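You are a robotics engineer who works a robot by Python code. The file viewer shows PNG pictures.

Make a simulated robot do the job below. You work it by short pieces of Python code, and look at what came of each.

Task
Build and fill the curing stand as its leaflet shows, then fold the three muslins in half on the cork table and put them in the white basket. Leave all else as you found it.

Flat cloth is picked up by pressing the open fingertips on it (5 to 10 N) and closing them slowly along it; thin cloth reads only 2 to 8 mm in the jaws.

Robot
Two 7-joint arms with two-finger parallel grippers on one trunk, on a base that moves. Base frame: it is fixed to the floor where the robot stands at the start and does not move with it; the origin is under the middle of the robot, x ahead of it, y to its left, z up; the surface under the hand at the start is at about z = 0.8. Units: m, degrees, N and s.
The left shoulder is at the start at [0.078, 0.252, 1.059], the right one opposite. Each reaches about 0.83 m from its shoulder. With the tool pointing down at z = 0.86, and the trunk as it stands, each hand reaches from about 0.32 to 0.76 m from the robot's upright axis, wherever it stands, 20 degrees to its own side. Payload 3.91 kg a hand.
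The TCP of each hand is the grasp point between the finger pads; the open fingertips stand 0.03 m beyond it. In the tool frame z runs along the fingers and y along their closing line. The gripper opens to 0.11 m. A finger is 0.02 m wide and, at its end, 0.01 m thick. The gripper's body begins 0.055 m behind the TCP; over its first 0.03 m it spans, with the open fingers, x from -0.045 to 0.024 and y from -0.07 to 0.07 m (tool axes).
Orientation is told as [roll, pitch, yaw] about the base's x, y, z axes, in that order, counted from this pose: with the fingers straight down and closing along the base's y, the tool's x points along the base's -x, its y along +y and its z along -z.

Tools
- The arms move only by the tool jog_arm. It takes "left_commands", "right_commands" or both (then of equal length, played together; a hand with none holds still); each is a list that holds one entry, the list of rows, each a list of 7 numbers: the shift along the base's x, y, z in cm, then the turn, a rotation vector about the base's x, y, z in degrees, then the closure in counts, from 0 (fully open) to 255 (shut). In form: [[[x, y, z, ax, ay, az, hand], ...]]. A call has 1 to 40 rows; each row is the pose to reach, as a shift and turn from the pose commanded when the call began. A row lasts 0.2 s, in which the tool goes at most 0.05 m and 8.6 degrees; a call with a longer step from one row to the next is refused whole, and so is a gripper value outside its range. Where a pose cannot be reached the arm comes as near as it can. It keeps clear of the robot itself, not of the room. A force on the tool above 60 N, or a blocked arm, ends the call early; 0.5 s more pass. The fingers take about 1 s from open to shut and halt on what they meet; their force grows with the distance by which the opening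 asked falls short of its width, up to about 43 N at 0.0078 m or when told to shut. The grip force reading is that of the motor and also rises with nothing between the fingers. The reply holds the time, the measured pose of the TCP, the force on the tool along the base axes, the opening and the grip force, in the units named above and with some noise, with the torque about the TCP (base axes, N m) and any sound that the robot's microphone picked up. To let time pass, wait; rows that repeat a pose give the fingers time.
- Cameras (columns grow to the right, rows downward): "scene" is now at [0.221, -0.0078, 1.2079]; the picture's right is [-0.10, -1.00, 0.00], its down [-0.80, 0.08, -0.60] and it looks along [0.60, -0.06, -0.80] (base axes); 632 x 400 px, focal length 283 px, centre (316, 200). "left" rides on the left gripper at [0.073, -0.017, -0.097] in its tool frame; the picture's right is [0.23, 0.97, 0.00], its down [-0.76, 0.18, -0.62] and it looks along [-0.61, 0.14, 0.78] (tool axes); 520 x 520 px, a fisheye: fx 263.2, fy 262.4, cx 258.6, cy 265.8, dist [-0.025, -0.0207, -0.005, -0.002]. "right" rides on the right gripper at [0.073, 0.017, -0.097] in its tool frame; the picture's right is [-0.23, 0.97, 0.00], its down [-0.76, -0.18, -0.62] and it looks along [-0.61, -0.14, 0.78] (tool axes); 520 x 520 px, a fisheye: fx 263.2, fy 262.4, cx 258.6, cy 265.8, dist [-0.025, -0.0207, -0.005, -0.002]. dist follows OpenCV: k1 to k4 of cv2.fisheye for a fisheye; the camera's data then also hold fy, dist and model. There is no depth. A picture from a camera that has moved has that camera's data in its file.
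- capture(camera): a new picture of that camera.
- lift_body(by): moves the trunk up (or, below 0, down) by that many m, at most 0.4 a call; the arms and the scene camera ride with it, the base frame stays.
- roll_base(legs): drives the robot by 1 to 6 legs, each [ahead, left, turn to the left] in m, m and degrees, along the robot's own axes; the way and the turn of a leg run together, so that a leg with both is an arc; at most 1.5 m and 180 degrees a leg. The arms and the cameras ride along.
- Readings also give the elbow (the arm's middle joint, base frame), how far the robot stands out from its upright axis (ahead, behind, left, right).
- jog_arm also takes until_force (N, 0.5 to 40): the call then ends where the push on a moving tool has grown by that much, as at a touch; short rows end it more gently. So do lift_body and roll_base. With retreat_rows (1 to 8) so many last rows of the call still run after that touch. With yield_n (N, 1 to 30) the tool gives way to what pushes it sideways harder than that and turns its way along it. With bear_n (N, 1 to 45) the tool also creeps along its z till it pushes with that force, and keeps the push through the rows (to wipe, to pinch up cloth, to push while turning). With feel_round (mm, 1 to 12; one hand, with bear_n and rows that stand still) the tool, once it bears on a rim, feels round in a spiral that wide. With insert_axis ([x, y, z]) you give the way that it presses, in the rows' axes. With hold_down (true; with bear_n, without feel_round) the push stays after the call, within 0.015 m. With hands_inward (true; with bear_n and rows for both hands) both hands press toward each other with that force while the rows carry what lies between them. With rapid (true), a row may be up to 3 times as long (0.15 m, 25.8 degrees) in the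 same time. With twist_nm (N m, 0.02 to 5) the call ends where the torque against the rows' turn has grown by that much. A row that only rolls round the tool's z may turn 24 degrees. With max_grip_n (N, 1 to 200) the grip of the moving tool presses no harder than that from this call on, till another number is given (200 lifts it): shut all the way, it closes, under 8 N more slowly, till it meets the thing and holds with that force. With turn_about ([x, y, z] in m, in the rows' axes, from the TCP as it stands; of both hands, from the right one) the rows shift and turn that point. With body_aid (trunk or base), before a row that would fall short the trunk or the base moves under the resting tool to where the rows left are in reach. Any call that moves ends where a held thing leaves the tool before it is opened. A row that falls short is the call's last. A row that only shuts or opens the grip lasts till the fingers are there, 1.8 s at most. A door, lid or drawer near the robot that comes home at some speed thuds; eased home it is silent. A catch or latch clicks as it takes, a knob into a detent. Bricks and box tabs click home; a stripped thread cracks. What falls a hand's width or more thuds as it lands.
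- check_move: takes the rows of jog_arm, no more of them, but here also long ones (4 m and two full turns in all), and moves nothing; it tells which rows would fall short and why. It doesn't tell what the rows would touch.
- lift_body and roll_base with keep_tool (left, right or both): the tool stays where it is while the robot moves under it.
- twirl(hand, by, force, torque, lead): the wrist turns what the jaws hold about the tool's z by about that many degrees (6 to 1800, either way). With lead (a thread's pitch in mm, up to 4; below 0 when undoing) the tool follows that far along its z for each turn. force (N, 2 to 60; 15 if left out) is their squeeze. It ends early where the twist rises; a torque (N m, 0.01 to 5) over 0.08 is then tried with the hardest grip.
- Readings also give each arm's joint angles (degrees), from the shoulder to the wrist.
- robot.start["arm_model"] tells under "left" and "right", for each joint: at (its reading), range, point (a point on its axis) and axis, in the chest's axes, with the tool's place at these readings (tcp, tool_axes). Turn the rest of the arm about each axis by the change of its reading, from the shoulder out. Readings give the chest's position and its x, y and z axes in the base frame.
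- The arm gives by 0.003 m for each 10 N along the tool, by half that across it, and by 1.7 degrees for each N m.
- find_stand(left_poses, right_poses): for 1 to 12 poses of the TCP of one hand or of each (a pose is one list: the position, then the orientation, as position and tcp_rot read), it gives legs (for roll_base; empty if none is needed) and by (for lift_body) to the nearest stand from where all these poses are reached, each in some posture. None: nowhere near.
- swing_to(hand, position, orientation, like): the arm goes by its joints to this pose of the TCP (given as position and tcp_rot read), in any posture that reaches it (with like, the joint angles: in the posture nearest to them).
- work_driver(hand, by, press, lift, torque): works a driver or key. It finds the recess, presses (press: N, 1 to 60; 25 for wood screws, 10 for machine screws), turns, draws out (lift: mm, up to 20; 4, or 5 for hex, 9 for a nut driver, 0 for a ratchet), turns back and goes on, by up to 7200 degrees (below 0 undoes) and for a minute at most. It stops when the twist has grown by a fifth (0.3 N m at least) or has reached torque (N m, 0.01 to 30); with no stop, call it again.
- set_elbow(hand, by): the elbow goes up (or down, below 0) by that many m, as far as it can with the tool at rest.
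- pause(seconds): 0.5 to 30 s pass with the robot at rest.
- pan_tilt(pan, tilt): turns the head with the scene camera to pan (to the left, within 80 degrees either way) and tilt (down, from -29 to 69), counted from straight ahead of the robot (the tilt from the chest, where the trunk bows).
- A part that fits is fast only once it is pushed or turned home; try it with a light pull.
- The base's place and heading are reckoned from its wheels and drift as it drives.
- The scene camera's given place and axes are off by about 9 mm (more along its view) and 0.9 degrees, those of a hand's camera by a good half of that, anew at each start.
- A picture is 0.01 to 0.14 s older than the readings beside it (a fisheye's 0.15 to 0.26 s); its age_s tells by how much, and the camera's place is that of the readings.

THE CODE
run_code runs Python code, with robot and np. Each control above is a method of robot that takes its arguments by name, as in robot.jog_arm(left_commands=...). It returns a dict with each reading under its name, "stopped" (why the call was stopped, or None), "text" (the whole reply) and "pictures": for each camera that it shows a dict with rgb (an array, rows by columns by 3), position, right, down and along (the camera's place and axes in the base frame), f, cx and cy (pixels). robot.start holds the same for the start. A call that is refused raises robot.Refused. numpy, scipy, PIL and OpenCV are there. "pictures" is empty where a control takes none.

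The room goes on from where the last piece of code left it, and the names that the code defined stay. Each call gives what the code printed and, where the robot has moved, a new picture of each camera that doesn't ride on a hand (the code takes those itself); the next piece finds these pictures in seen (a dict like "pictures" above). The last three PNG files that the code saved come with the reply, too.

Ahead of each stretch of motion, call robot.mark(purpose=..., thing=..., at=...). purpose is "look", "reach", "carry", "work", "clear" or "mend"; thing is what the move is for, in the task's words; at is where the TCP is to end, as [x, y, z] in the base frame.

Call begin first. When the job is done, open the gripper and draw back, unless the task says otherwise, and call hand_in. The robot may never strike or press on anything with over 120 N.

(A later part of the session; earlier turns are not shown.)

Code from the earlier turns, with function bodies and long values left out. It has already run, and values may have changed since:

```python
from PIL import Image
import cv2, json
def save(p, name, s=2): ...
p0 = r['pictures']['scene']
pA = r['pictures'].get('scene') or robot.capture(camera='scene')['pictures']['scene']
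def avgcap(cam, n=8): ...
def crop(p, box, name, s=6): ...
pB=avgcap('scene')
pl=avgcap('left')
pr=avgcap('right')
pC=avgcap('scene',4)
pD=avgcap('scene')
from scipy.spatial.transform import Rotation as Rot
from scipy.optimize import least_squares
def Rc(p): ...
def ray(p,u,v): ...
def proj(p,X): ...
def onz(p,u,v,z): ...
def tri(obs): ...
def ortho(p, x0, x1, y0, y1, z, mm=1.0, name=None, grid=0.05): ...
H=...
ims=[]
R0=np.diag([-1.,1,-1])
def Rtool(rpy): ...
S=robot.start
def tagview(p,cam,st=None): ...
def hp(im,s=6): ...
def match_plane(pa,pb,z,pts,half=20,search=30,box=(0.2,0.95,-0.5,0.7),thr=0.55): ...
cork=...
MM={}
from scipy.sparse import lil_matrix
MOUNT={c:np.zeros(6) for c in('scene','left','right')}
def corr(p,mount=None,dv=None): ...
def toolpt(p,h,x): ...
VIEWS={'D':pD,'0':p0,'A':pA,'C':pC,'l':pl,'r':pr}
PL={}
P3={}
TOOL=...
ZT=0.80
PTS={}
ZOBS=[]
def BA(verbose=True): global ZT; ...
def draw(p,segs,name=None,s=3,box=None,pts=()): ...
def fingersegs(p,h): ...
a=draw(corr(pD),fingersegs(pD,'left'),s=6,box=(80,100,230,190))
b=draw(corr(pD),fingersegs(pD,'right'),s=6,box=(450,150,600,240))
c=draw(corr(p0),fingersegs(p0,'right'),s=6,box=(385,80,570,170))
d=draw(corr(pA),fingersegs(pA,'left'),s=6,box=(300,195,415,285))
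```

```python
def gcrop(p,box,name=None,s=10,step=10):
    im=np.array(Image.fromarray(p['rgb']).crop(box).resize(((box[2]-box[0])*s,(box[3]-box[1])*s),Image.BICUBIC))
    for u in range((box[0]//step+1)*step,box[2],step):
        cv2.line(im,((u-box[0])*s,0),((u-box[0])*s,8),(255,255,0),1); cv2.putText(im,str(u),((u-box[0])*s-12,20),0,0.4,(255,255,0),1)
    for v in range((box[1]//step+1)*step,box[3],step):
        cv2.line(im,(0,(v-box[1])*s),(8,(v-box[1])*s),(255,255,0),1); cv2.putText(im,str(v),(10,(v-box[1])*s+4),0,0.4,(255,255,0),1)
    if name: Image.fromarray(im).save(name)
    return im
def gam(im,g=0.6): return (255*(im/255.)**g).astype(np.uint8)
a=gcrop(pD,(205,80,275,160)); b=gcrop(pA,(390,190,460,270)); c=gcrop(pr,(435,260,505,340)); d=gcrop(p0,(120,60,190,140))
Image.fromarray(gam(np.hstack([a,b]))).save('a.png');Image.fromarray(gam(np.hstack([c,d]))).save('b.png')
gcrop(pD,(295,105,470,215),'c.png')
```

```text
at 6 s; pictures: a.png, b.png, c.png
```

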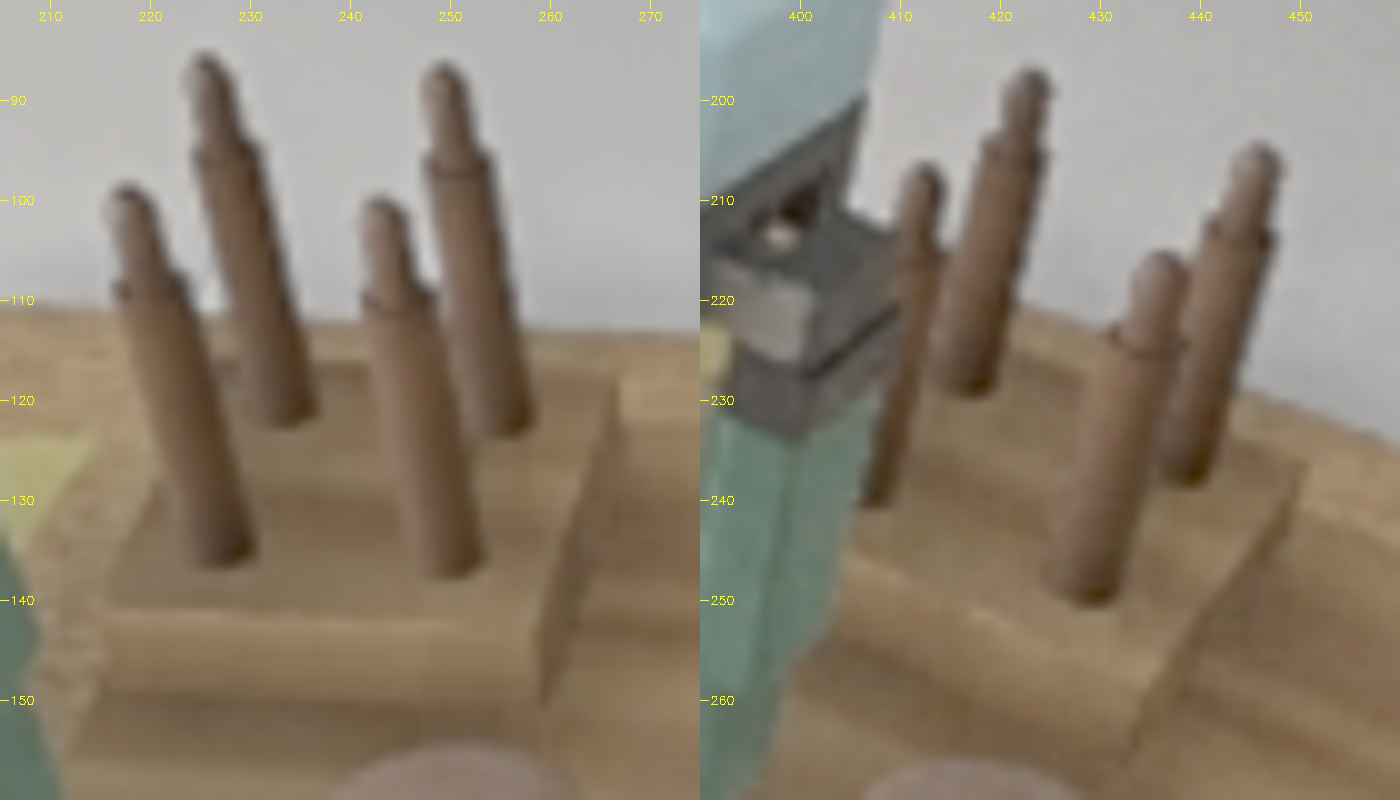

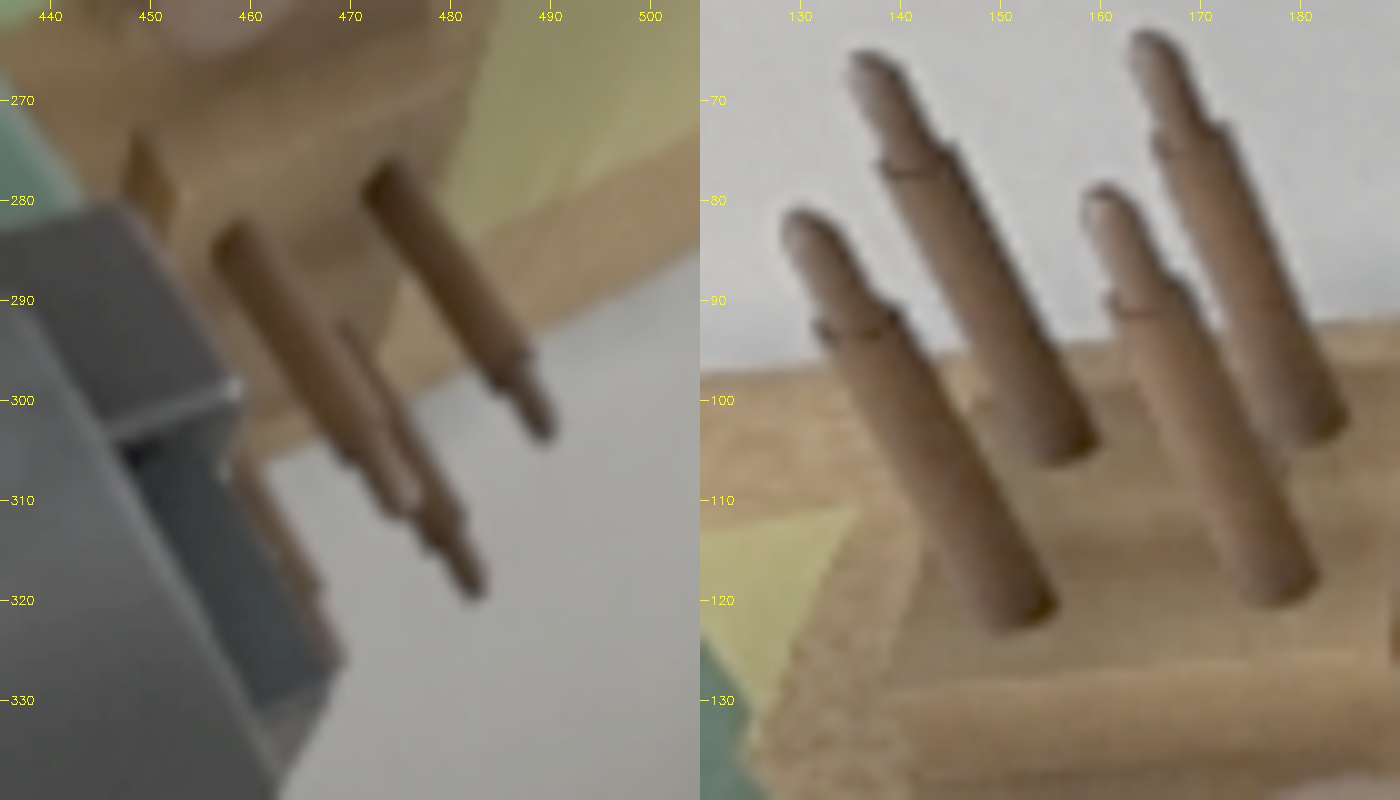

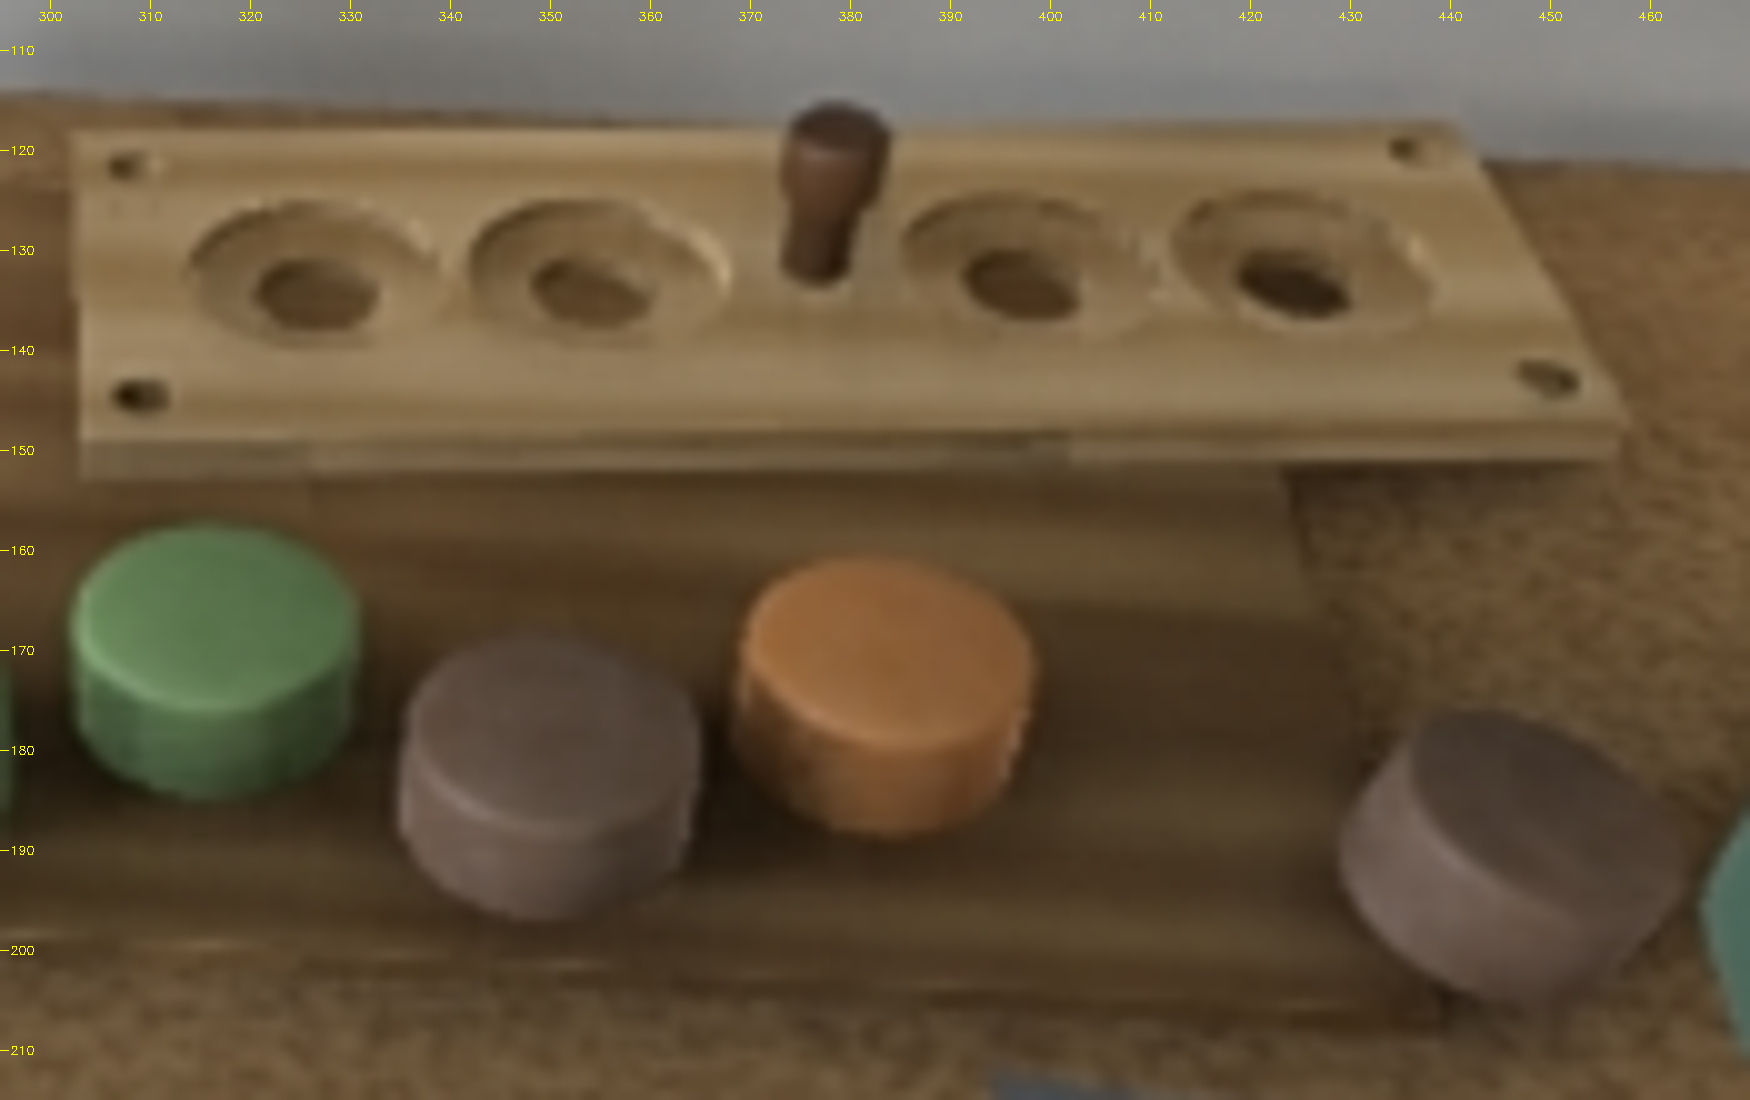

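```python
pB['dv']=np.zeros(6)
cD,c0,cA,cB,cC,cl,cr=[corr(p) for p in (pD,p0,pA,pB,pC,pl,pr)]
tips={'NL':[(cD,218,100.5),(cA,412.5,208.3),(cr,489,302),(c0,130.8,83.3),(cB,735/3,1163/3)],
      'NR':[(cD,243.3,102),(cA,436.2,217.5),(cr,475,309.5),(c0,160.5,80.8),(cB,811/3,1172/3)],
      'FL':[(cD,225.6,87.2),(cA,423,198.7),(cr,482,318),(c0,137.4,67.3),(cB,766/3,1110/3)],
      'FR':[(cD,249.4,88.2),(cA,445.8,206.5),(cr,467.5,325.5),(c0,165.2,65.3),(cB,836/3,1117/3)]}
for k,o in tips.items(): print('tip',k,*tri(o))
feet={'NL':[(cD,227,134.8),(cr,474,278.3),(c0,151.5,120.6),(cl,211.6+33.5,170+155.5)],
      'NR':[(cD,250,135.7),(cr,458.6,284.5),(c0,177.7,118.2),(cA,428.3,248),(cl,211.2,170+153.5)]}
for k,o in feet.items(): print('foot',k,*tri(o))
print('shoulder NL',*tri([(cD,220,108.5),(cr,486.3,297),(c0,135.5,92),(cA,411.5,215.3)]))
print('board NL corner',*tri([(cD,583/3,580/3),(cl,110+873/5,170+292/5),(c0,381/3,571/3),(cA,714/2,558/2)]))
print('top NL hole',*tri([(cD,309,144.5),(cl,110+112/5,170+665/5),(c0,732/3,356/3),(cA,985/2,569/2)]))
print('top NR hole',*tri([(cD,449.8,143),(c0,1149/3,290/3),(cl,46/2,572/2)]))
print('knob top',*tri([(cD,378.7,117.8),(c0,934/3,243/3),(cA,1213/2,588/2),(cC,189/2,517/2)]))
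print('brownL top',*tri([(cD,750/3,489/3),(cl,110+432/5,170+523/5),(c0,552/3,446/3),(cA,839/2,552/2)]))
print('brownM top',*tri([(cD,350.3,177.8),(cl,129/2,477/2),(c0,877/3,440/3),(cA,1085/2,707/2),(cC,173/2,697/2)]))
print('brownR top',*tri([(cD,449.8,186.3),(cr,110+805/5,170+607/5),(cC,408/2,562/2)]))
print('orangeR top',*tri([(cD,384,170.3),(cr,110+1148/5,170+600/5),(cC,257/2,616/2),(cl,79/2,502/2)]))
print('basket top NL',*tri([(cB,908/3,800/3),(cA,1045/2,183/2)]))
print('basket bot NL',*tri([(cB,909/3,908/3),(cA,1016/2,272/2)]))
print('basket top FL',*tri([(cB,976/3,727/3),(cA,1093/2,152/2)]))
print('basket top NR',*tri([(cB,1704/3,837/3),(cC,328/2,161/2)]))
print('basket top FR',*tri([(cB,1458/3,744/3),(cC,205/2,136/2)]))
print('leaflet bot R',*tri([(cB,886/3,882/3),(cA,995/2,255/2)]))
# shelf front lower edge: planes through two views
def lineplane(p,a,b):
    n=np.cross(ray(p,*a),ray(p,*b)); n/=np.linalg.norm(n); return n,n@p['position']
L=[lineplane(cB,(600/3,938/3),(1890/3,1037/3)),lineplane(cD,(500/3,25/3),(1890/3,66/3)),lineplane(cA,(800/2,267/2),(1260/2,364/2)),lineplane(cC,(0,351/2),(330/2,275/2))]
for y in(-0.2,0.0,0.3):
    A=np.array([[n[0],n[2]] for n,d in L]); b=np.array([d-n[1]*y for n,d in L]); s=np.linalg.lstsq(A,b,rcond=None)[0]; print('shelf lower front edge',y,s,(A@s-b)*1000)
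```

```text
tip NL [0.7546 0.2944 0.919 ] [0.7, 0.4, 1.6, 0.5, 0.4]
tip NR [0.755  0.2384 0.9212] [0.6, 0.7, 0.7, 0.6, 1.2]
tip FL [0.8158 0.2998 0.9182] [0.8, 0.9, 1.5, 0.5, 1.3]
tip FR [0.8203 0.2453 0.9182] [0.8, 0.9, 1.2, 0.2, 1.5]
foot NL [0.7483 0.2911 0.8362] [0.3, 1.2, 0.7, 2.2]
foot NR [0.7567 0.2384 0.8341] [0.2, 0.3, 0.5, 0.4, 0.4]
shoulder NL [0.7494 0.2913 0.904 ] [0.4, 0.3, 0.5, 0.6]
board NL corner [0.5818 0.3081 0.8074] [0.9, 1.3, 0.5, 1.5]
top NL hole [0.7646 0.0986 0.8178] [0.8, 0.4, 1.0, 1.3]
top NR hole [ 0.8416 -0.2447  0.8039] [1.8, 2.7, 4.4]
knob top [ 0.8473 -0.0614  0.8534] [1.9, 0.9, 1.7, 1.2]
brownL top [0.6594 0.2089 0.8339] [1.5, 0.6, 1.4, 0.9]
brownM top [ 0.6445 -0.0053  0.8334] [3.0, 3.4, 1.6, 0.4, 1.1]
brownR top [ 0.6497 -0.2016  0.8355] [1.6, 1.1, 2.7]
orangeR top [ 0.6776 -0.0746  0.8366] [1.4, 1.7, 0.3, 2.4]
basket top NL [0.6571 0.1455 1.2005] [0.5, 0.5]
basket bot NL [0.6537 0.1434 1.1445] [0.4, 0.4]
basket top FL [0.9416 0.1675 1.1959] [0.1, 0.1]
basket top NR [ 0.6973 -0.2331  1.1982] [0.4, 0.4]
basket top FR [ 0.9402 -0.2052  1.2   ] [0.4, 0.4]
leaflet bot R [0.685  0.1658 1.1457] [0.1, 0.1]
shelf lower front edge -0.2 [0.6693 1.122 ] [-0.5007 -1.1202  2.0045 -0.3877]
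shelf lower front edge 0.0 [0.6551 1.1209] [-0.3318 -0.7651  1.1668 -0.0727]
shelf lower front edge 0.3 [0.6339 1.1192] [-0.0783 -0.2325 -0.0898  0.3999]
at 6 s; pictures: none, as the robot has not moved
```

```python
def ori(yaw,tilt=0,roll=0):
    """tool leaning so that it points 'tilt' deg toward heading yaw; roll = extra spin about the tool's z"""
    return Rot.from_euler('z',yaw,degrees=True).as_matrix()@Rot.from_euler('y',-tilt,degrees=True).as_matrix()@Rot.from_euler('z',roll,degrees=True).as_matrix()@R0
def rpy(R): return list(Rot.from_matrix(R@R0.T).as_euler('xyz',degrees=True))
def pose(P,R): return [float(v) for v in list(P)+rpy(R)]
print(ori(0,45)[:,2], rpy(ori(0,45)))
def fs(**k):
    r=robot.find_stand(**k); return r['text']
print(fs(left_poses=[pose((0.82,0.30,0.885),ori(0,45))]))
print(fs(right_poses=[pose((0.835,-0.06,0.85),ori(9,33))]))
print(fs(left_poses=[pose((0.82,0.30,0.885),ori(0,45)),pose((0.347,0.246,0.885),ori(-80,45)),pose((0.398,-0.089,0.885),ori(-60,45))],right_poses=[pose((0.835,-0.06,0.85),ori(9,33)),pose((0.42,0.086,0.95),ori(9,33))]))
r=robot.check_move(right_commands=[[[24.5,16,-24,0,0,90,0]]]); print(r)
r=robot.check_move(left_commands=[[[32,4,-11,0,-45,0,0]]]); print(r)
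print('grey table corner',onz(cC,982/2,513/2,0.8),onz(cr,17/2,400/2,0.8), tri([(cC,982/2,513/2),(cr,17/2,400/2)]))
print('wall/table back',onz(cD,1436/3,367/3,ZT),onz(cD,700/3,337/3,ZT),onz(cD,10/3,305/3,ZT))
```

```text
[ 0.7071  0.     -0.7071] [np.float64(0.0), np.float64(-45.00000000000001), np.float64(0.0)]
legs: [[0.15, 0.0, 0.0]]
by: 0.0
legs: [[0.15, 0.075, 0.0]]
by: 0.0
legs: [[0.15, 0.0, 0.0], [0.0, 0.0, 15.0]]
by: 0.1
{'stopped': None, 'text': 'right hand would fall short: row 1 (row 1: joint 7 at its end (1 is at the shoulder); short by 0.136 m and 33.0 degrees; another posture of the arm reaches the last pose; with body_aid the robot looks for a place from which the rows are in reach)', 'right hand would fall short': 'row 1 (row 1: joint 7 at its end (1 is at the shoulder); short by 0.136 m and 33.0 degrees; another posture of the arm reaches the last pose; with body_aid the robot looks for a place from which the rows are in reach)', 'pictures': {}}
{'stopped': None, 'text': 'every row is in reach', 'every row is in reach': '', 'pictures': {}}
grey table corner [ 0.271  -0.7448  0.8   ] [ 0.276  -0.7524  0.8   ] (array([ 0.274 , -0.7706,  0.7855]), [2.6, 2.6])
wall/table back [ 0.9586 -0.3436  0.8007] [0.9017 0.3362 0.8007] [0.8521 1.0125 0.8007]
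at 6 s; pictures: scene
```

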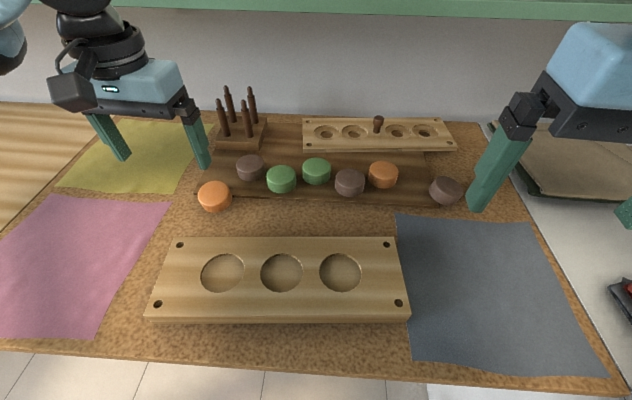

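```python
AM=S['arm_model']
def chest(st): return np.array(st['chest position']), np.array(st['chest axes']).T
def fk(h,q,st):
    m=AM[h]; Rm=np.eye(3); t=np.zeros(3); pts=[]; axs=[]
    for i in range(7):
        a=np.array(m['axis'][i]); a=a/np.linalg.norm(a); pt=np.array(m['point'][i])
        pts.append(Rm@pt+t); axs.append(Rm@a)
        Q=Rot.from_rotvec(a*np.radians(q[i]-m['at'][i])).as_matrix()
        t=t+Rm@(pt-Q@pt); Rm=Rm@Q
    c,C=chest(st)
    return c+C@(Rm@np.array(m['tcp'])+t), C@Rm@np.array(m['tool_axes']).T, np.array([c+C@p for p in pts]), np.array([C@a for a in axs])
for h in('left','right'):
    T,R,P,A=fk(h,S[h+'_joint angles'],S); print(h,T,rpy(R)); print(P); print(A)
def circ(c,n,r,k=48):
    n=np.array(n,float); n/=np.linalg.norm(n); a=np.cross(n,[0.3,0.5,0.8]); a/=np.linalg.norm(a); b=np.cross(n,a); t=np.linspace(0,2*np.pi,k)
    return np.array(c)+r*(np.outer(np.cos(t),a)+np.outer(np.sin(t),b))
def sph(p,c,r):
    d=np.array(c)-p['position']; L=np.linalg.norm(d); return circ(np.array(c)-d/L*r*r/L,d,r*np.sqrt(1-r*r/L/L))
def boxsegs(f,lo,hi):
    x0,y0,z0=lo;x1,y1,z1=hi
    return [[f(v) for v in[(x0,y0,z),(x1,y0,z),(x1,y1,z),(x0,y1,z),(x0,y0,z)]] for z in(z0,z1)]+[[f((x,y,z0)),f((x,y,z1))] for x in(x0,x1) for y in(y0,y1)]
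for p,h,nm in((cA,'left','a.png'),(cC,'right','b.png'),(cB,'left','c.png')):
    T,R,P,A=fk(h,S[h+'_joint angles'],S); W=P[5]; E=P[3]; u=(E-W)/np.linalg.norm(E-W)
    sg=[sph(p,W,0.045),[W,E],circ(W+0.09*u,u,0.06),circ(W+0.13*u,u,0.055),sph(p,E,0.06)]
    f=lambda v:T+R@np.array(v)
    sg+=boxsegs(f,(-.045,-.07,-.085),(.024,.07,-.055))+boxsegs(f,(-.045,-.07,-.125),(.035,.07,-.085))
    sg+=[sph(p,f((.073,-.017 if h=='left' else .017,-.097)),0.005),sph(p,f((.085,-.02 if h=='left' else .02,-.112)),0.028)]
    draw(p,sg,nm,s=2)
```

```text
left [0.4974 0.2581 1.0009] [np.float64(-0.5423398318950154), np.float64(0.051592263022413716), np.float64(0.032603032353742116)]
[[0.0774 0.1822 1.0588]
 [0.0774 0.2522 1.0588]
 [0.1373 0.3292 1.0799]
 [0.2993 0.49   1.1357]
 [0.3783 0.4284 1.1586]
 [0.4976 0.2599 1.1909]
 [0.4975 0.2594 1.1359]]
[[ 0.     -1.      0.    ]
 [-0.3328  0.      0.943 ]
 [-0.5999 -0.7716 -0.2117]
 [ 0.2995  0.0289 -0.9537]
 [-0.5707  0.8064 -0.1549]
 [-0.8168 -0.5769  0.0062]
 [ 0.0009  0.0095  1.    ]]
right [ 0.3994 -0.1639  1.0855] [np.float64(0.08206558109789863), np.float64(-0.406574243562949), np.float64(0.31229925236261047)]
[[ 0.0774 -0.1818  1.0588]
 [ 0.0774 -0.2518  1.0588]
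 [ 0.1411 -0.3178  1.0981]
 [ 0.306  -0.4494  1.2014]
 [ 0.3518 -0.364   1.2357]
 [ 0.3981 -0.1643  1.2754]
 [ 0.3985 -0.1642  1.2205]]
[[ 0.     -1.      0.    ]
 [ 0.5245  0.     -0.8514]
 [ 0.6387 -0.6613  0.3935]
 [-0.5524 -0.038   0.8327]
 [ 0.2212  0.9565  0.1903]
 [-0.974   0.2266 -0.0066]
 [ 0.0071  0.0015 -1.    ]]
at 6 s; pictures: a.png, b.png, c.png
```

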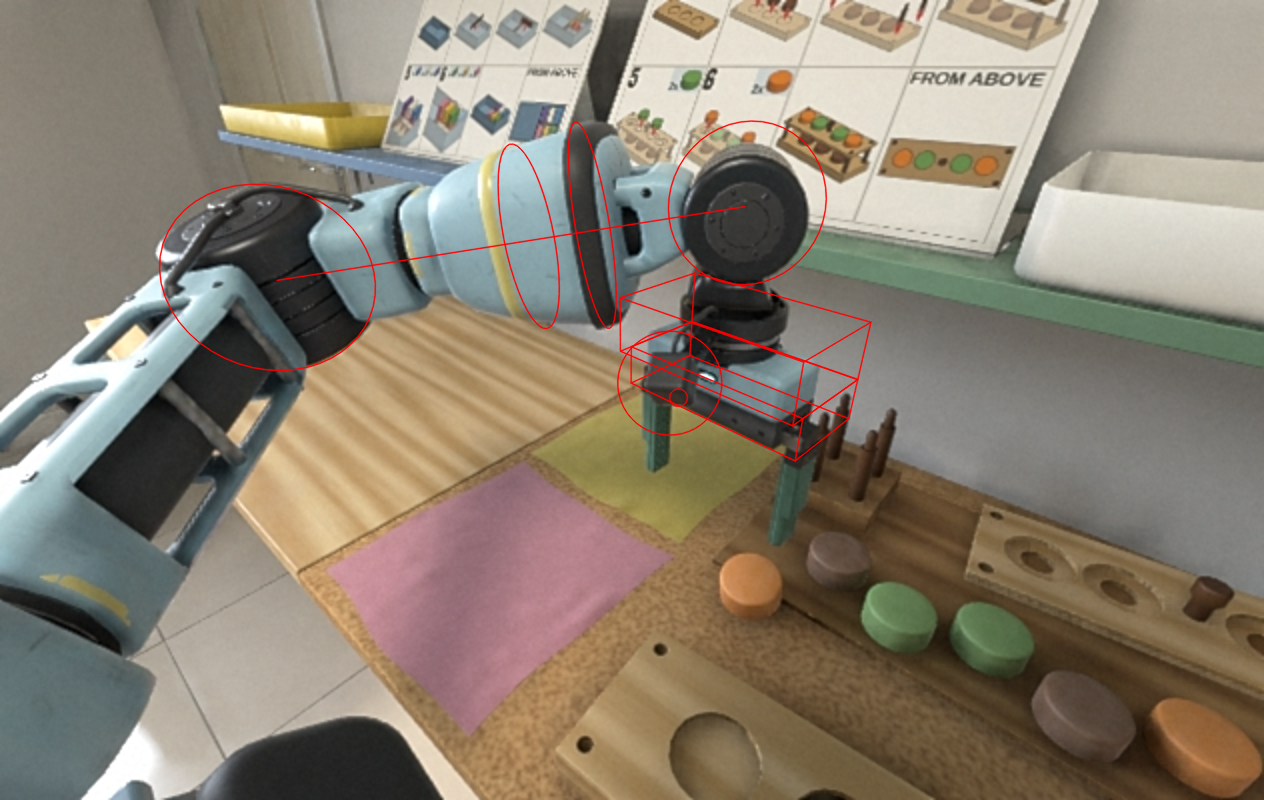

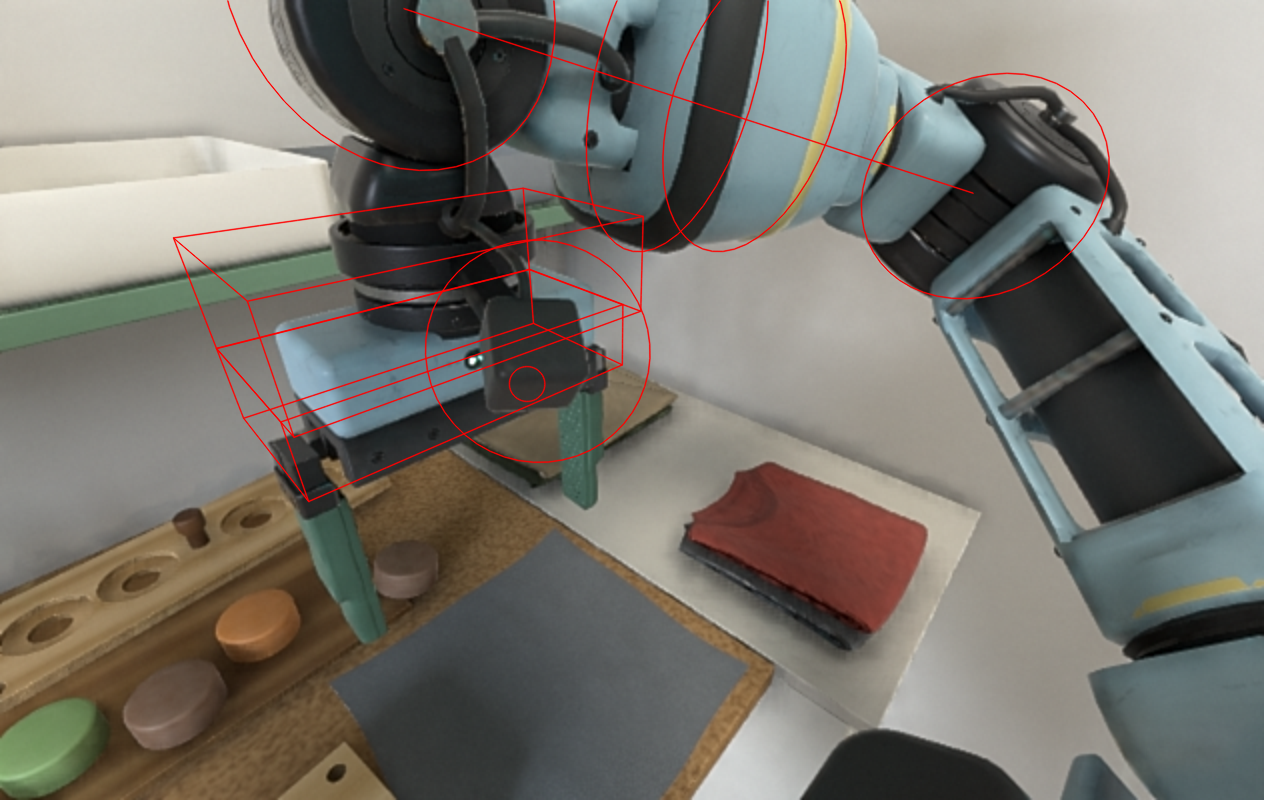

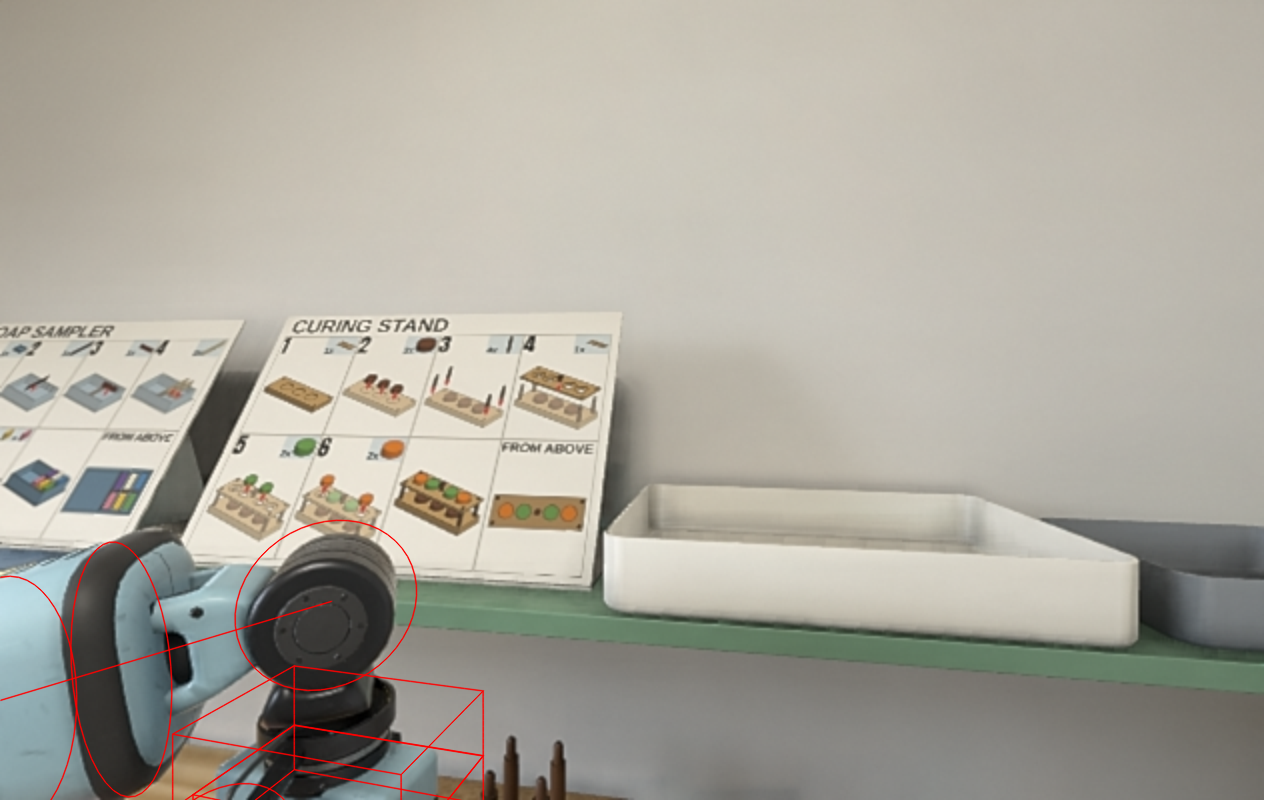

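```python
def samp(p,X,ch=None):
    uv=(proj(p,X)-0.5).astype(np.float32); im=p.get('rgbf',p['rgb']).astype(np.float32)
    sh=uv.shape[:-1]; uv=uv.reshape(-1,1,2) if uv.ndim<3 else uv.reshape(sh[0],-1,2)
    return cv2.remap(im,uv[...,0],uv[...,1],cv2.INTER_CUBIC).reshape(*sh,3)
def fitcirc(p,c,r,z,win=0.004,arc=None,fixr=False,it=3):
    c=np.array(c[:2],float); t=np.linspace(0,2*np.pi,72,endpoint=False) if arc is None else np.radians(np.linspace(arc[0],arc[1],60))
    d=np.stack([np.cos(t),np.sin(t)],1)
    for k in range(it):
        rs=np.linspace(-win,win,41); P=c+d[:,None,:]*(r+rs)[None,:,None]
        I=samp(p,np.concatenate([P,np.full(P.shape[:2]+(1,),z)],-1)); I=np.log(I.clip(0)+10)
        g=np.linalg.norm(I[:,4:]-I[:,:-4],axis=-1); j=g.argmax(1); w=g.max(1); E=c+d*(r+rs[2:-2][j])[:,None]
        w=np.minimum(w/np.median(w),1.5)
        s=least_squares(lambda x:w*(np.linalg.norm(E-x[:2],axis=1)-(r if fixr else x[2])),[*c,r],loss='cauchy',f_scale=0.0005)
        c=s.x[:2]; r=r if fixr else s.x[2]; win=max(win*0.6,0.002)
    return np.array([*c,r]), float(np.median(abs(s.fun))*1000)
ZB=0.837
pk0={'L':(0.4095,0.1757),'M':(0.421,0.0862),'R':(0.434,-0.003)}
for k,c in pk0.items():
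    for n,p in (('D',cD),('l',cl),('r',cr)): print(k,n,*fitcirc(p,c,0.032,ZB))
soap0={'bL':(0.658,0.209),'gL':(0.631,0.135),'gR':(0.667,0.067),'bM':(0.644,-0.005),'oR':(0.677,-0.074),'bR':(0.65,-0.2),'oL':(0.566,0.256)}
ims=[]
for p in(cD,cl,cr):
    im=ortho(p,0.52,0.73,-0.26,0.32,0.835,0.33,grid=0.02)
    for k,c in soap0.items():
        cv2.circle(im,(int((0.32-c[1])/0.00033),int((0.73-c[0])/0.00033)),int(0.029/0.00033),(255,0,0),1,cv2.LINE_AA)
    ims.append(gam(im,0.7))
for i,n in enumerate('abc'): Image.fromarray(ims[i]).save(n+'.png')
```

```text
L D [0.4072 0.1749 0.032 ] 0.17760351335423913
L l [0.4078 0.1758 0.0321] 0.23266187884688308
L r [0.4078 0.1741 0.0321] 0.18909378966511703
M D [0.4206 0.0862 0.0319] 0.2876885102701196
M l [0.4213 0.0881 0.0314] 0.33737348478385726
M r [0.421  0.086  0.0322] 0.16430206574556755
R D [ 0.4336 -0.0021  0.0317] 0.31291149228961646
R l [0.4353 0.0012 0.0304] 0.5094685216518339
R r [ 0.4343 -0.0025  0.0321] 0.24373077703416998
at 6 s; pictures: a.png, b.png, c.png
```

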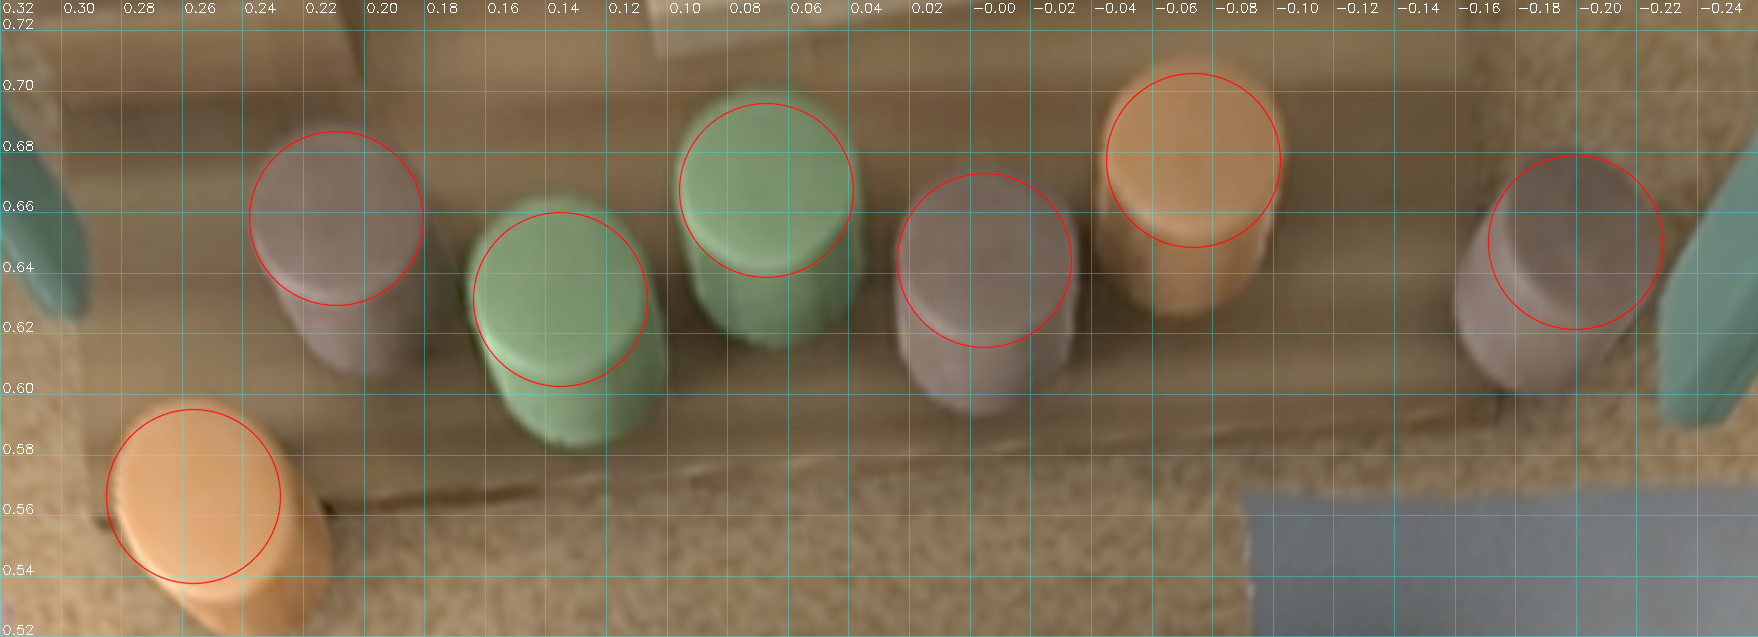

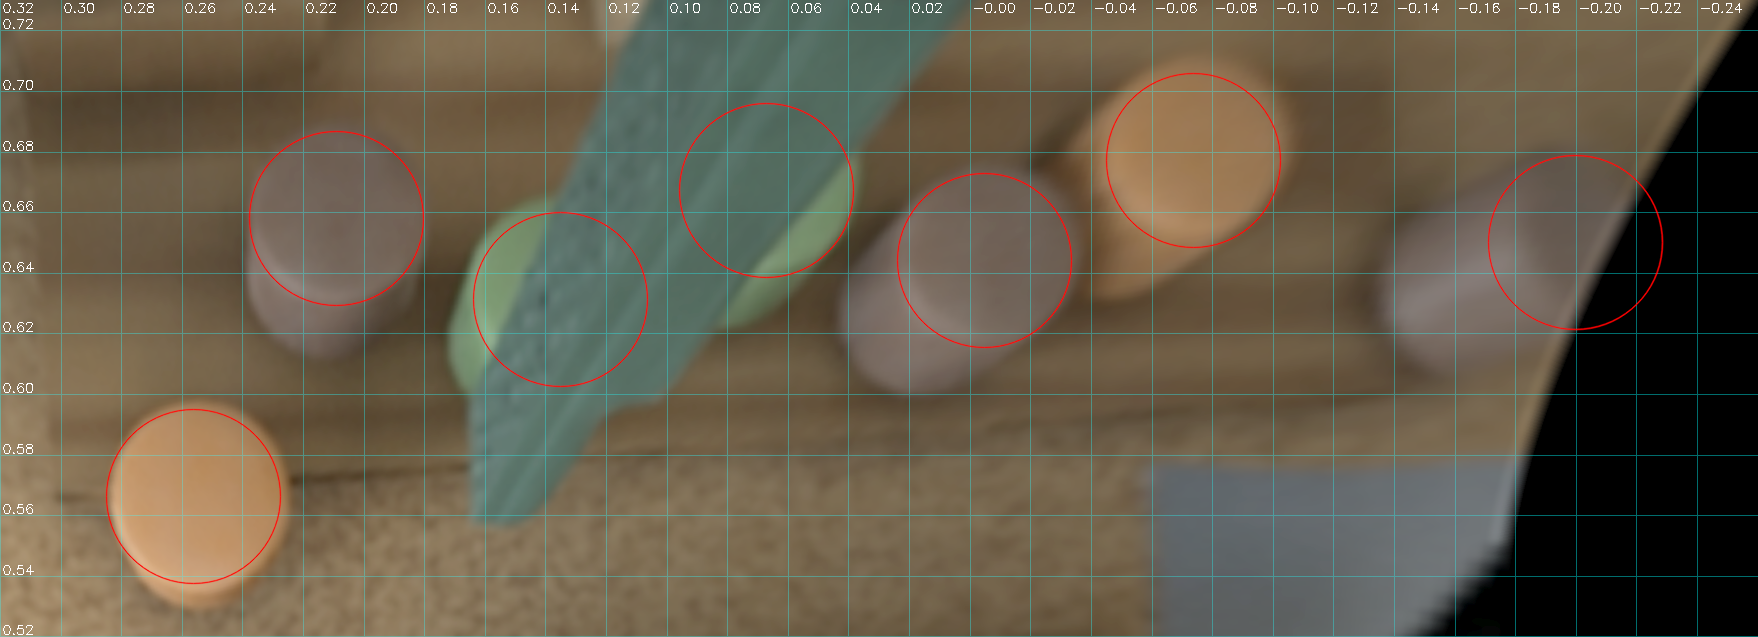

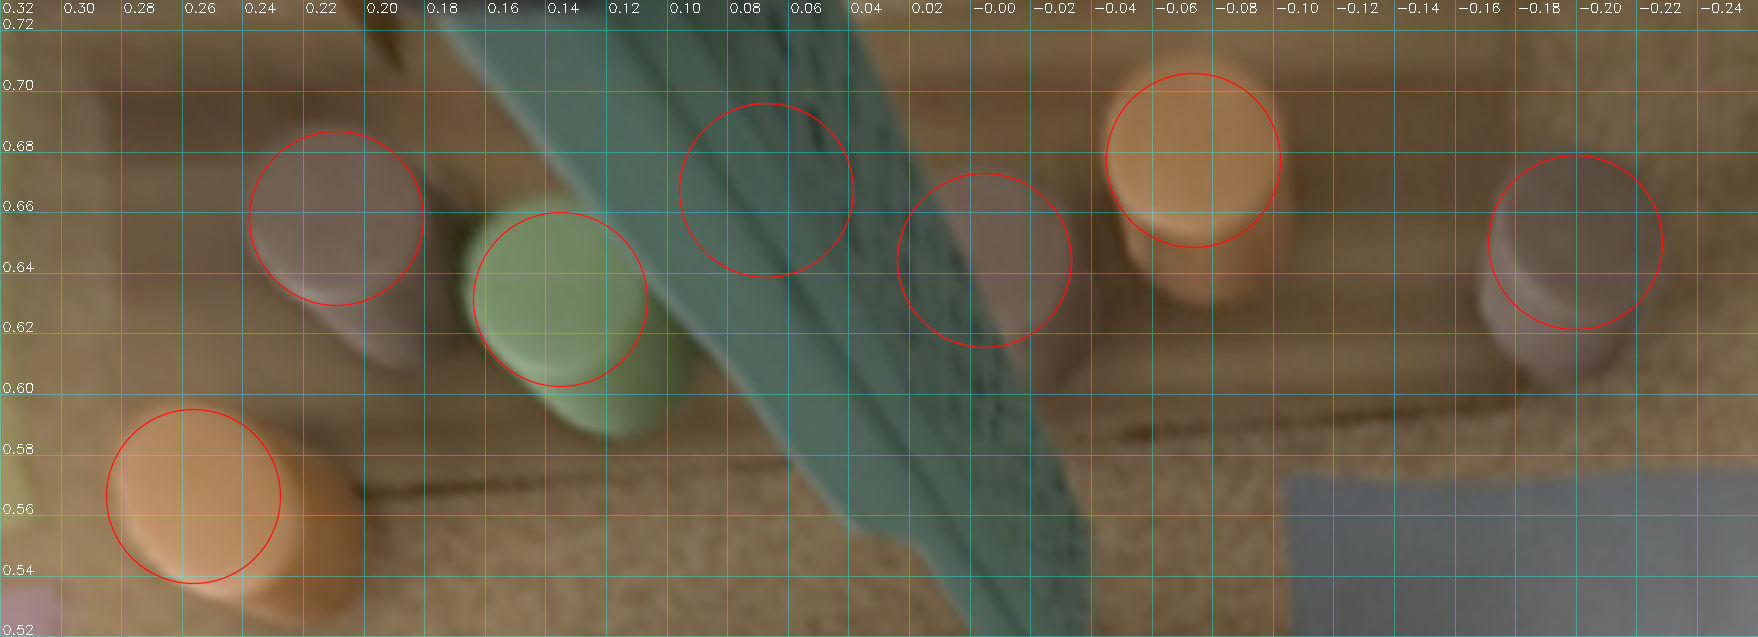

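```python
from scipy.ndimage import gaussian_filter1d
from scipy.spatial.transform import Slerp
ST={k:v for k,v in S.items() if k not in('pictures','arm_model')}
CMD={h:[np.array(ST[h+'_position']),Rtool(ST[h+'_tcp_rot']),0] for h in('left','right')}
def G(w): return float(np.clip(round(255*(1-w/0.11)),0,255))
def meas(h): return np.array(ST[h+'_position']),Rtool(ST[h+'_tcp_rot'])
def upd(r):
    for k,v in r.items():
        if k not in('pictures',): ST[k]=v
def show(h=None):
    for hh in([h] if h else('left','right')):
        print(hh,'P',np.array(ST[hh+'_position']),'rpy',ST[hh+'_tcp_rot'],'F',ST[hh+'_ft_force'],'M',ST[hh+'_moment'],'w',ST[hh+'_grip_width'],'gf',ST[hh+'_finger_force'],'\n   q',ST[hh+'_joint angles'],'elbow',ST[hh+'_elbow'])
    print('t',ST['t'],'stopped',ST['stopped'],'chest',ST['chest position'],'base',ST['robot x, y, heading'])
KNOWN=set(ST)
def extra(r):
    for k,v in r.items():
        if k not in KNOWN and k!='pictures': print('  >>',k,':',v)
def path(h,wps,v=0.036,w=6.5,blend=0.012,n=None,start=None):
    """wps: (P,R,grip) with None = keep. returns list of poses, one for each row"""
    P,R,g=start or CMD[h]; Ps=[np.array(P)];Rs=[R];gs=[g];ts=[0]
    for wp in wps:
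        p,r,gg=wp[:3]; vv=wp[3] if len(wp)>3 else v
        p=Ps[-1] if p is None else np.array(p,float); r=Rs[-1] if r is None else r; gg=gs[-1] if gg is None else gg
        d=max(np.linalg.norm(p-Ps[-1])/vv,np.degrees(Rot.from_matrix(r@Rs[-1].T).magnitude())/w,abs(gg-gs[-1])/60,0.2)
        Ps.append(p);Rs.append(r);gs.append(gg);ts.append(ts[-1]+d)
    ts=np.array(ts); T=ts[-1]; dt=0.05; sig=0.55; pad=2*sig
    tt=np.arange(-pad*2,T+pad*2,dt); tc=tt.clip(0,T)
    Pf=np.stack([np.interp(tc,ts,np.array(Ps)[:,i]) for i in range(3)],1); q=Slerp(ts,Rot.from_matrix(Rs))(tc).as_quat()
    for i in range(1,len(q)):
        if q[i]@q[i-1]<0: q[i]=-q[i]
    Pf=gaussian_filter1d(Pf,sig/dt,axis=0,mode='nearest',truncate=2); q=gaussian_filter1d(q,sig/dt,axis=0,mode='nearest',truncate=2); gf=np.interp(tc,ts,gs)
    N=n or int(np.ceil(T+1.5*pad)); out=[]
    for t in np.linspace(-pad*0.6,T+pad*0.9,N+1)[1:]:
        i=int(round((t-tt[0])/dt)); out.append((Pf[i],Rot.from_quat(q[i]).as_matrix(),gf[i]))
    out[-1]=(Ps[-1],Rs[-1],gs[-1]); return out
def rows(h,ps):
    P,R,_=CMD[h]
    return [[*map(float,(p-P)*100),*map(float,np.degrees(Rot.from_matrix(r@R.T).as_rotvec())),int(round(g))] for p,r,g in ps]
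def ik(h,q,P,R,st=None,it=15):
    st=st or ST; q=np.array(q,float); lo,hi=np.array(AM[h]['range']).T
    for _ in range(it):
        T,Rr,pts,ax=fk(h,q,st); e=np.r_[P-T,0.3*Rot.from_matrix(R@Rr.T).as_rotvec()]
        if np.linalg.norm(e)<2e-4: break
        J=np.vstack([np.cross(ax,T-pts).T,0.3*ax.T]); dq=np.degrees(J.T@np.linalg.solve(J@J.T+1e-4*np.eye(6),e))
        free=~(((q<=lo+1e-6)&(dq<0))|((q>=hi-1e-6)&(dq>0))); J=J*free; dq=np.degrees(J.T@np.linalg.solve(J@J.T+1e-4*np.eye(6),e))
        q=(q+dq*min(1,10/max(abs(dq).max(),1e-9))).clip(lo,hi)
    return q,np.linalg.norm(e)
def spheres(h,q,st=None):
    T,R,P,A=fk(h,q,st or ST); W=P[5];E=P[3];u=(E-W)/np.linalg.norm(E-W); sy=-1 if h=='left' else 1
    out=[('wrist',W,.043),('fore',W+.09*u,.066),('fore2',W+.14*u,.056),('fore3',W+.21*u,.045),('elbow',E,.065),('flange',T-R[:,2]*.135,.042),('cam',T+R@np.array([.081,sy*.019,-.107]),.024)]
    for y in(-.05,0,.05): out.append(('body',T+R@np.array([-.01,y,-.082]),.036))
    return out
SHIFT=np.zeros(3)
def shelfclear(c,r):
    c=c-SHIFT; d=c[0]-(0.655-0.075*c[1]); ztop=1.2 if c[1]<0.15 else 1.145
    dz=max(1.12-c[2],c[2]-ztop,0); cl=np.hypot(max(-d,0),dz)-r
    if c[1]>0.13-r:
        dz=max(1.145-c[2],c[2]-1.45,0); cl=min(cl,np.sqrt(max(0.03+0.55*max(c[2]-1.145,0)-d,0)**2*0.77+dz**2+max(0.16-c[1],0)**2)-r)
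    return cl
def sim(h,ps,q=None,verbose=True):
    q=ST[h+'_joint angles'] if q is None else q; worst=(9,); me=0
    for i,(p,r,g) in enumerate(ps):
        q,e=ik(h,q,p,r); me=max(me,e)
        for nm,c,rad in spheres(h,q):
            cl=shelfclear(c,rad)
            if cl<worst[0]: worst=(round(cl,3),nm,i)
    if verbose: print(h,'sim rows',len(ps),'shelf clearance',worst,'err',round(me,4),'q',q.round(0),'elbow',fk(h,q,ST)[2][3])
    return q
def chk(**pp):
    print('check:',robot.check_move(**{h+'_commands':[rows(h,ps)] for h,ps in pp.items()})['text'])
def run(left=None,right=None,quiet=False,**kw):
    pp={h:list(p) for h,p in(('left',left),('right',right)) if p}
    N=max(len(p) for p in pp.values())
    for h in pp: pp[h]+=[pp[h][-1]]*(N-len(pp[h]))
    r=robot.jog_arm(**{h+'_commands':[rows(h,p)] for h,p in pp.items()},**kw); upd(r); extra(r)
    for h,p in pp.items():
        P,R=meas(h)
        if r['stopped'] or any(k in kw for k in('bear_n','yield_n')) or np.linalg.norm(P-p[-1][0])>0.008: CMD[h]=[P,R,p[-1][2]]
        else: CMD[h]=[np.array(p[-1][0]),p[-1][1],p[-1][2]]
    if not quiet: show(list(pp)[0] if len(pp)==1 else None)
    return r
def snap(cam,n=4,name=None):
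    robot.capture(camera=cam); p=avgcap(cam,n); tagview(p,cam,ST); p['dv']=np.zeros(6)
    if name: VIEWS[name]=p
    return p
def soapgrip(c,R,depth=0.017):
    """TCP so that the pads' lower part lies on the soap's axis; c = centre of its top"""
    z=R[:,2]; low=0.03*-z[2]+0.01*abs(R[2,0]); zt=c[2]-depth+low
    s=(zt-(c[2]-depth/2))/-z[2]
    return np.array([c[0]-z[0]*s,c[1]-z[1]*s,zt])
SO={'bL':(0.659,0.209,0.835),'gL':(0.634,0.136,0.835),'gR':(0.669,0.067,0.835),'bM':(0.645,-0.005,0.835),'oR':(0.679,-0.074,0.835),'bR':(0.650,-0.201,0.834),'oL':(0.567,0.255,0.833)}
Rb=ori(20,20); Pg=soapgrip(np.array(SO['bL']),Rb); print(Pg)
pre=Pg-Rb[:,2]*0.045
ps=path('left',[(pre+[-0.04,-0.01,0.01],Rb,G(.08)),(pre,None,None)])
q=sim('left',ps); chk(left=ps); sim('left',path('left',[(Pg,Rb,0)],start=ps[-1]),q)
```

```text
[0.6511 0.2061 0.8496]
left sim rows 8 shelf clearance (np.float64(0.04), 'wrist', 7) err 0.0001 q [ 131.   33. -101.   88.   78.  -79.   77.] elbow [0.3705 0.4078 1.0985]
check: every row is in reach
left sim rows 3 shelf clearance (np.float64(0.045), 'wrist', 0) err 0.0001 q [ 127.   31. -103.   83.   76.  -75.   75.] elbow [0.376 0.401 1.077]
at 6 s; pictures: scene
```

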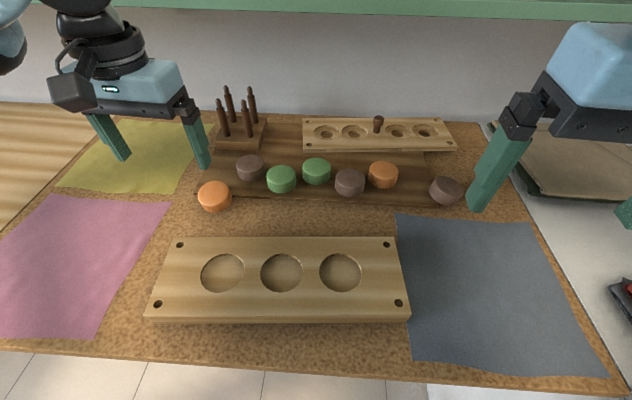

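```python
robot.mark(purpose='reach',thing='brown soap (left)',at=list(map(float,Pg)))
r=run(left=ps)
p=snap('left',name='l1'); c=corr(p)
draw(c,[circ(SO[k],(0,0,1),0.029) for k in SO]+fingersegs(p,'left'),'a.png',s=3)
```

```text
>> left joints allow a turn about the tool's z of : [250.0, -100.0]
left P [0.6365 0.2009 0.8921] rpy [0.1, -19.7, 20.0] F [0.4, 0.3, -0.5] M [-0.04, 0.03, -0.01] w 0.0799 gf 0.2 
   q [130.7, 32.9, -100.2, 87.5, 77.9, -79.5, 76.3] elbow [0.3709, 0.408, 1.096]
t 8.3 stopped None chest [0.0605, 0.0002, 1.0696] base [-0.0023, 0.0018, -0.1]
at 8 s; pictures: scene, a.png
```

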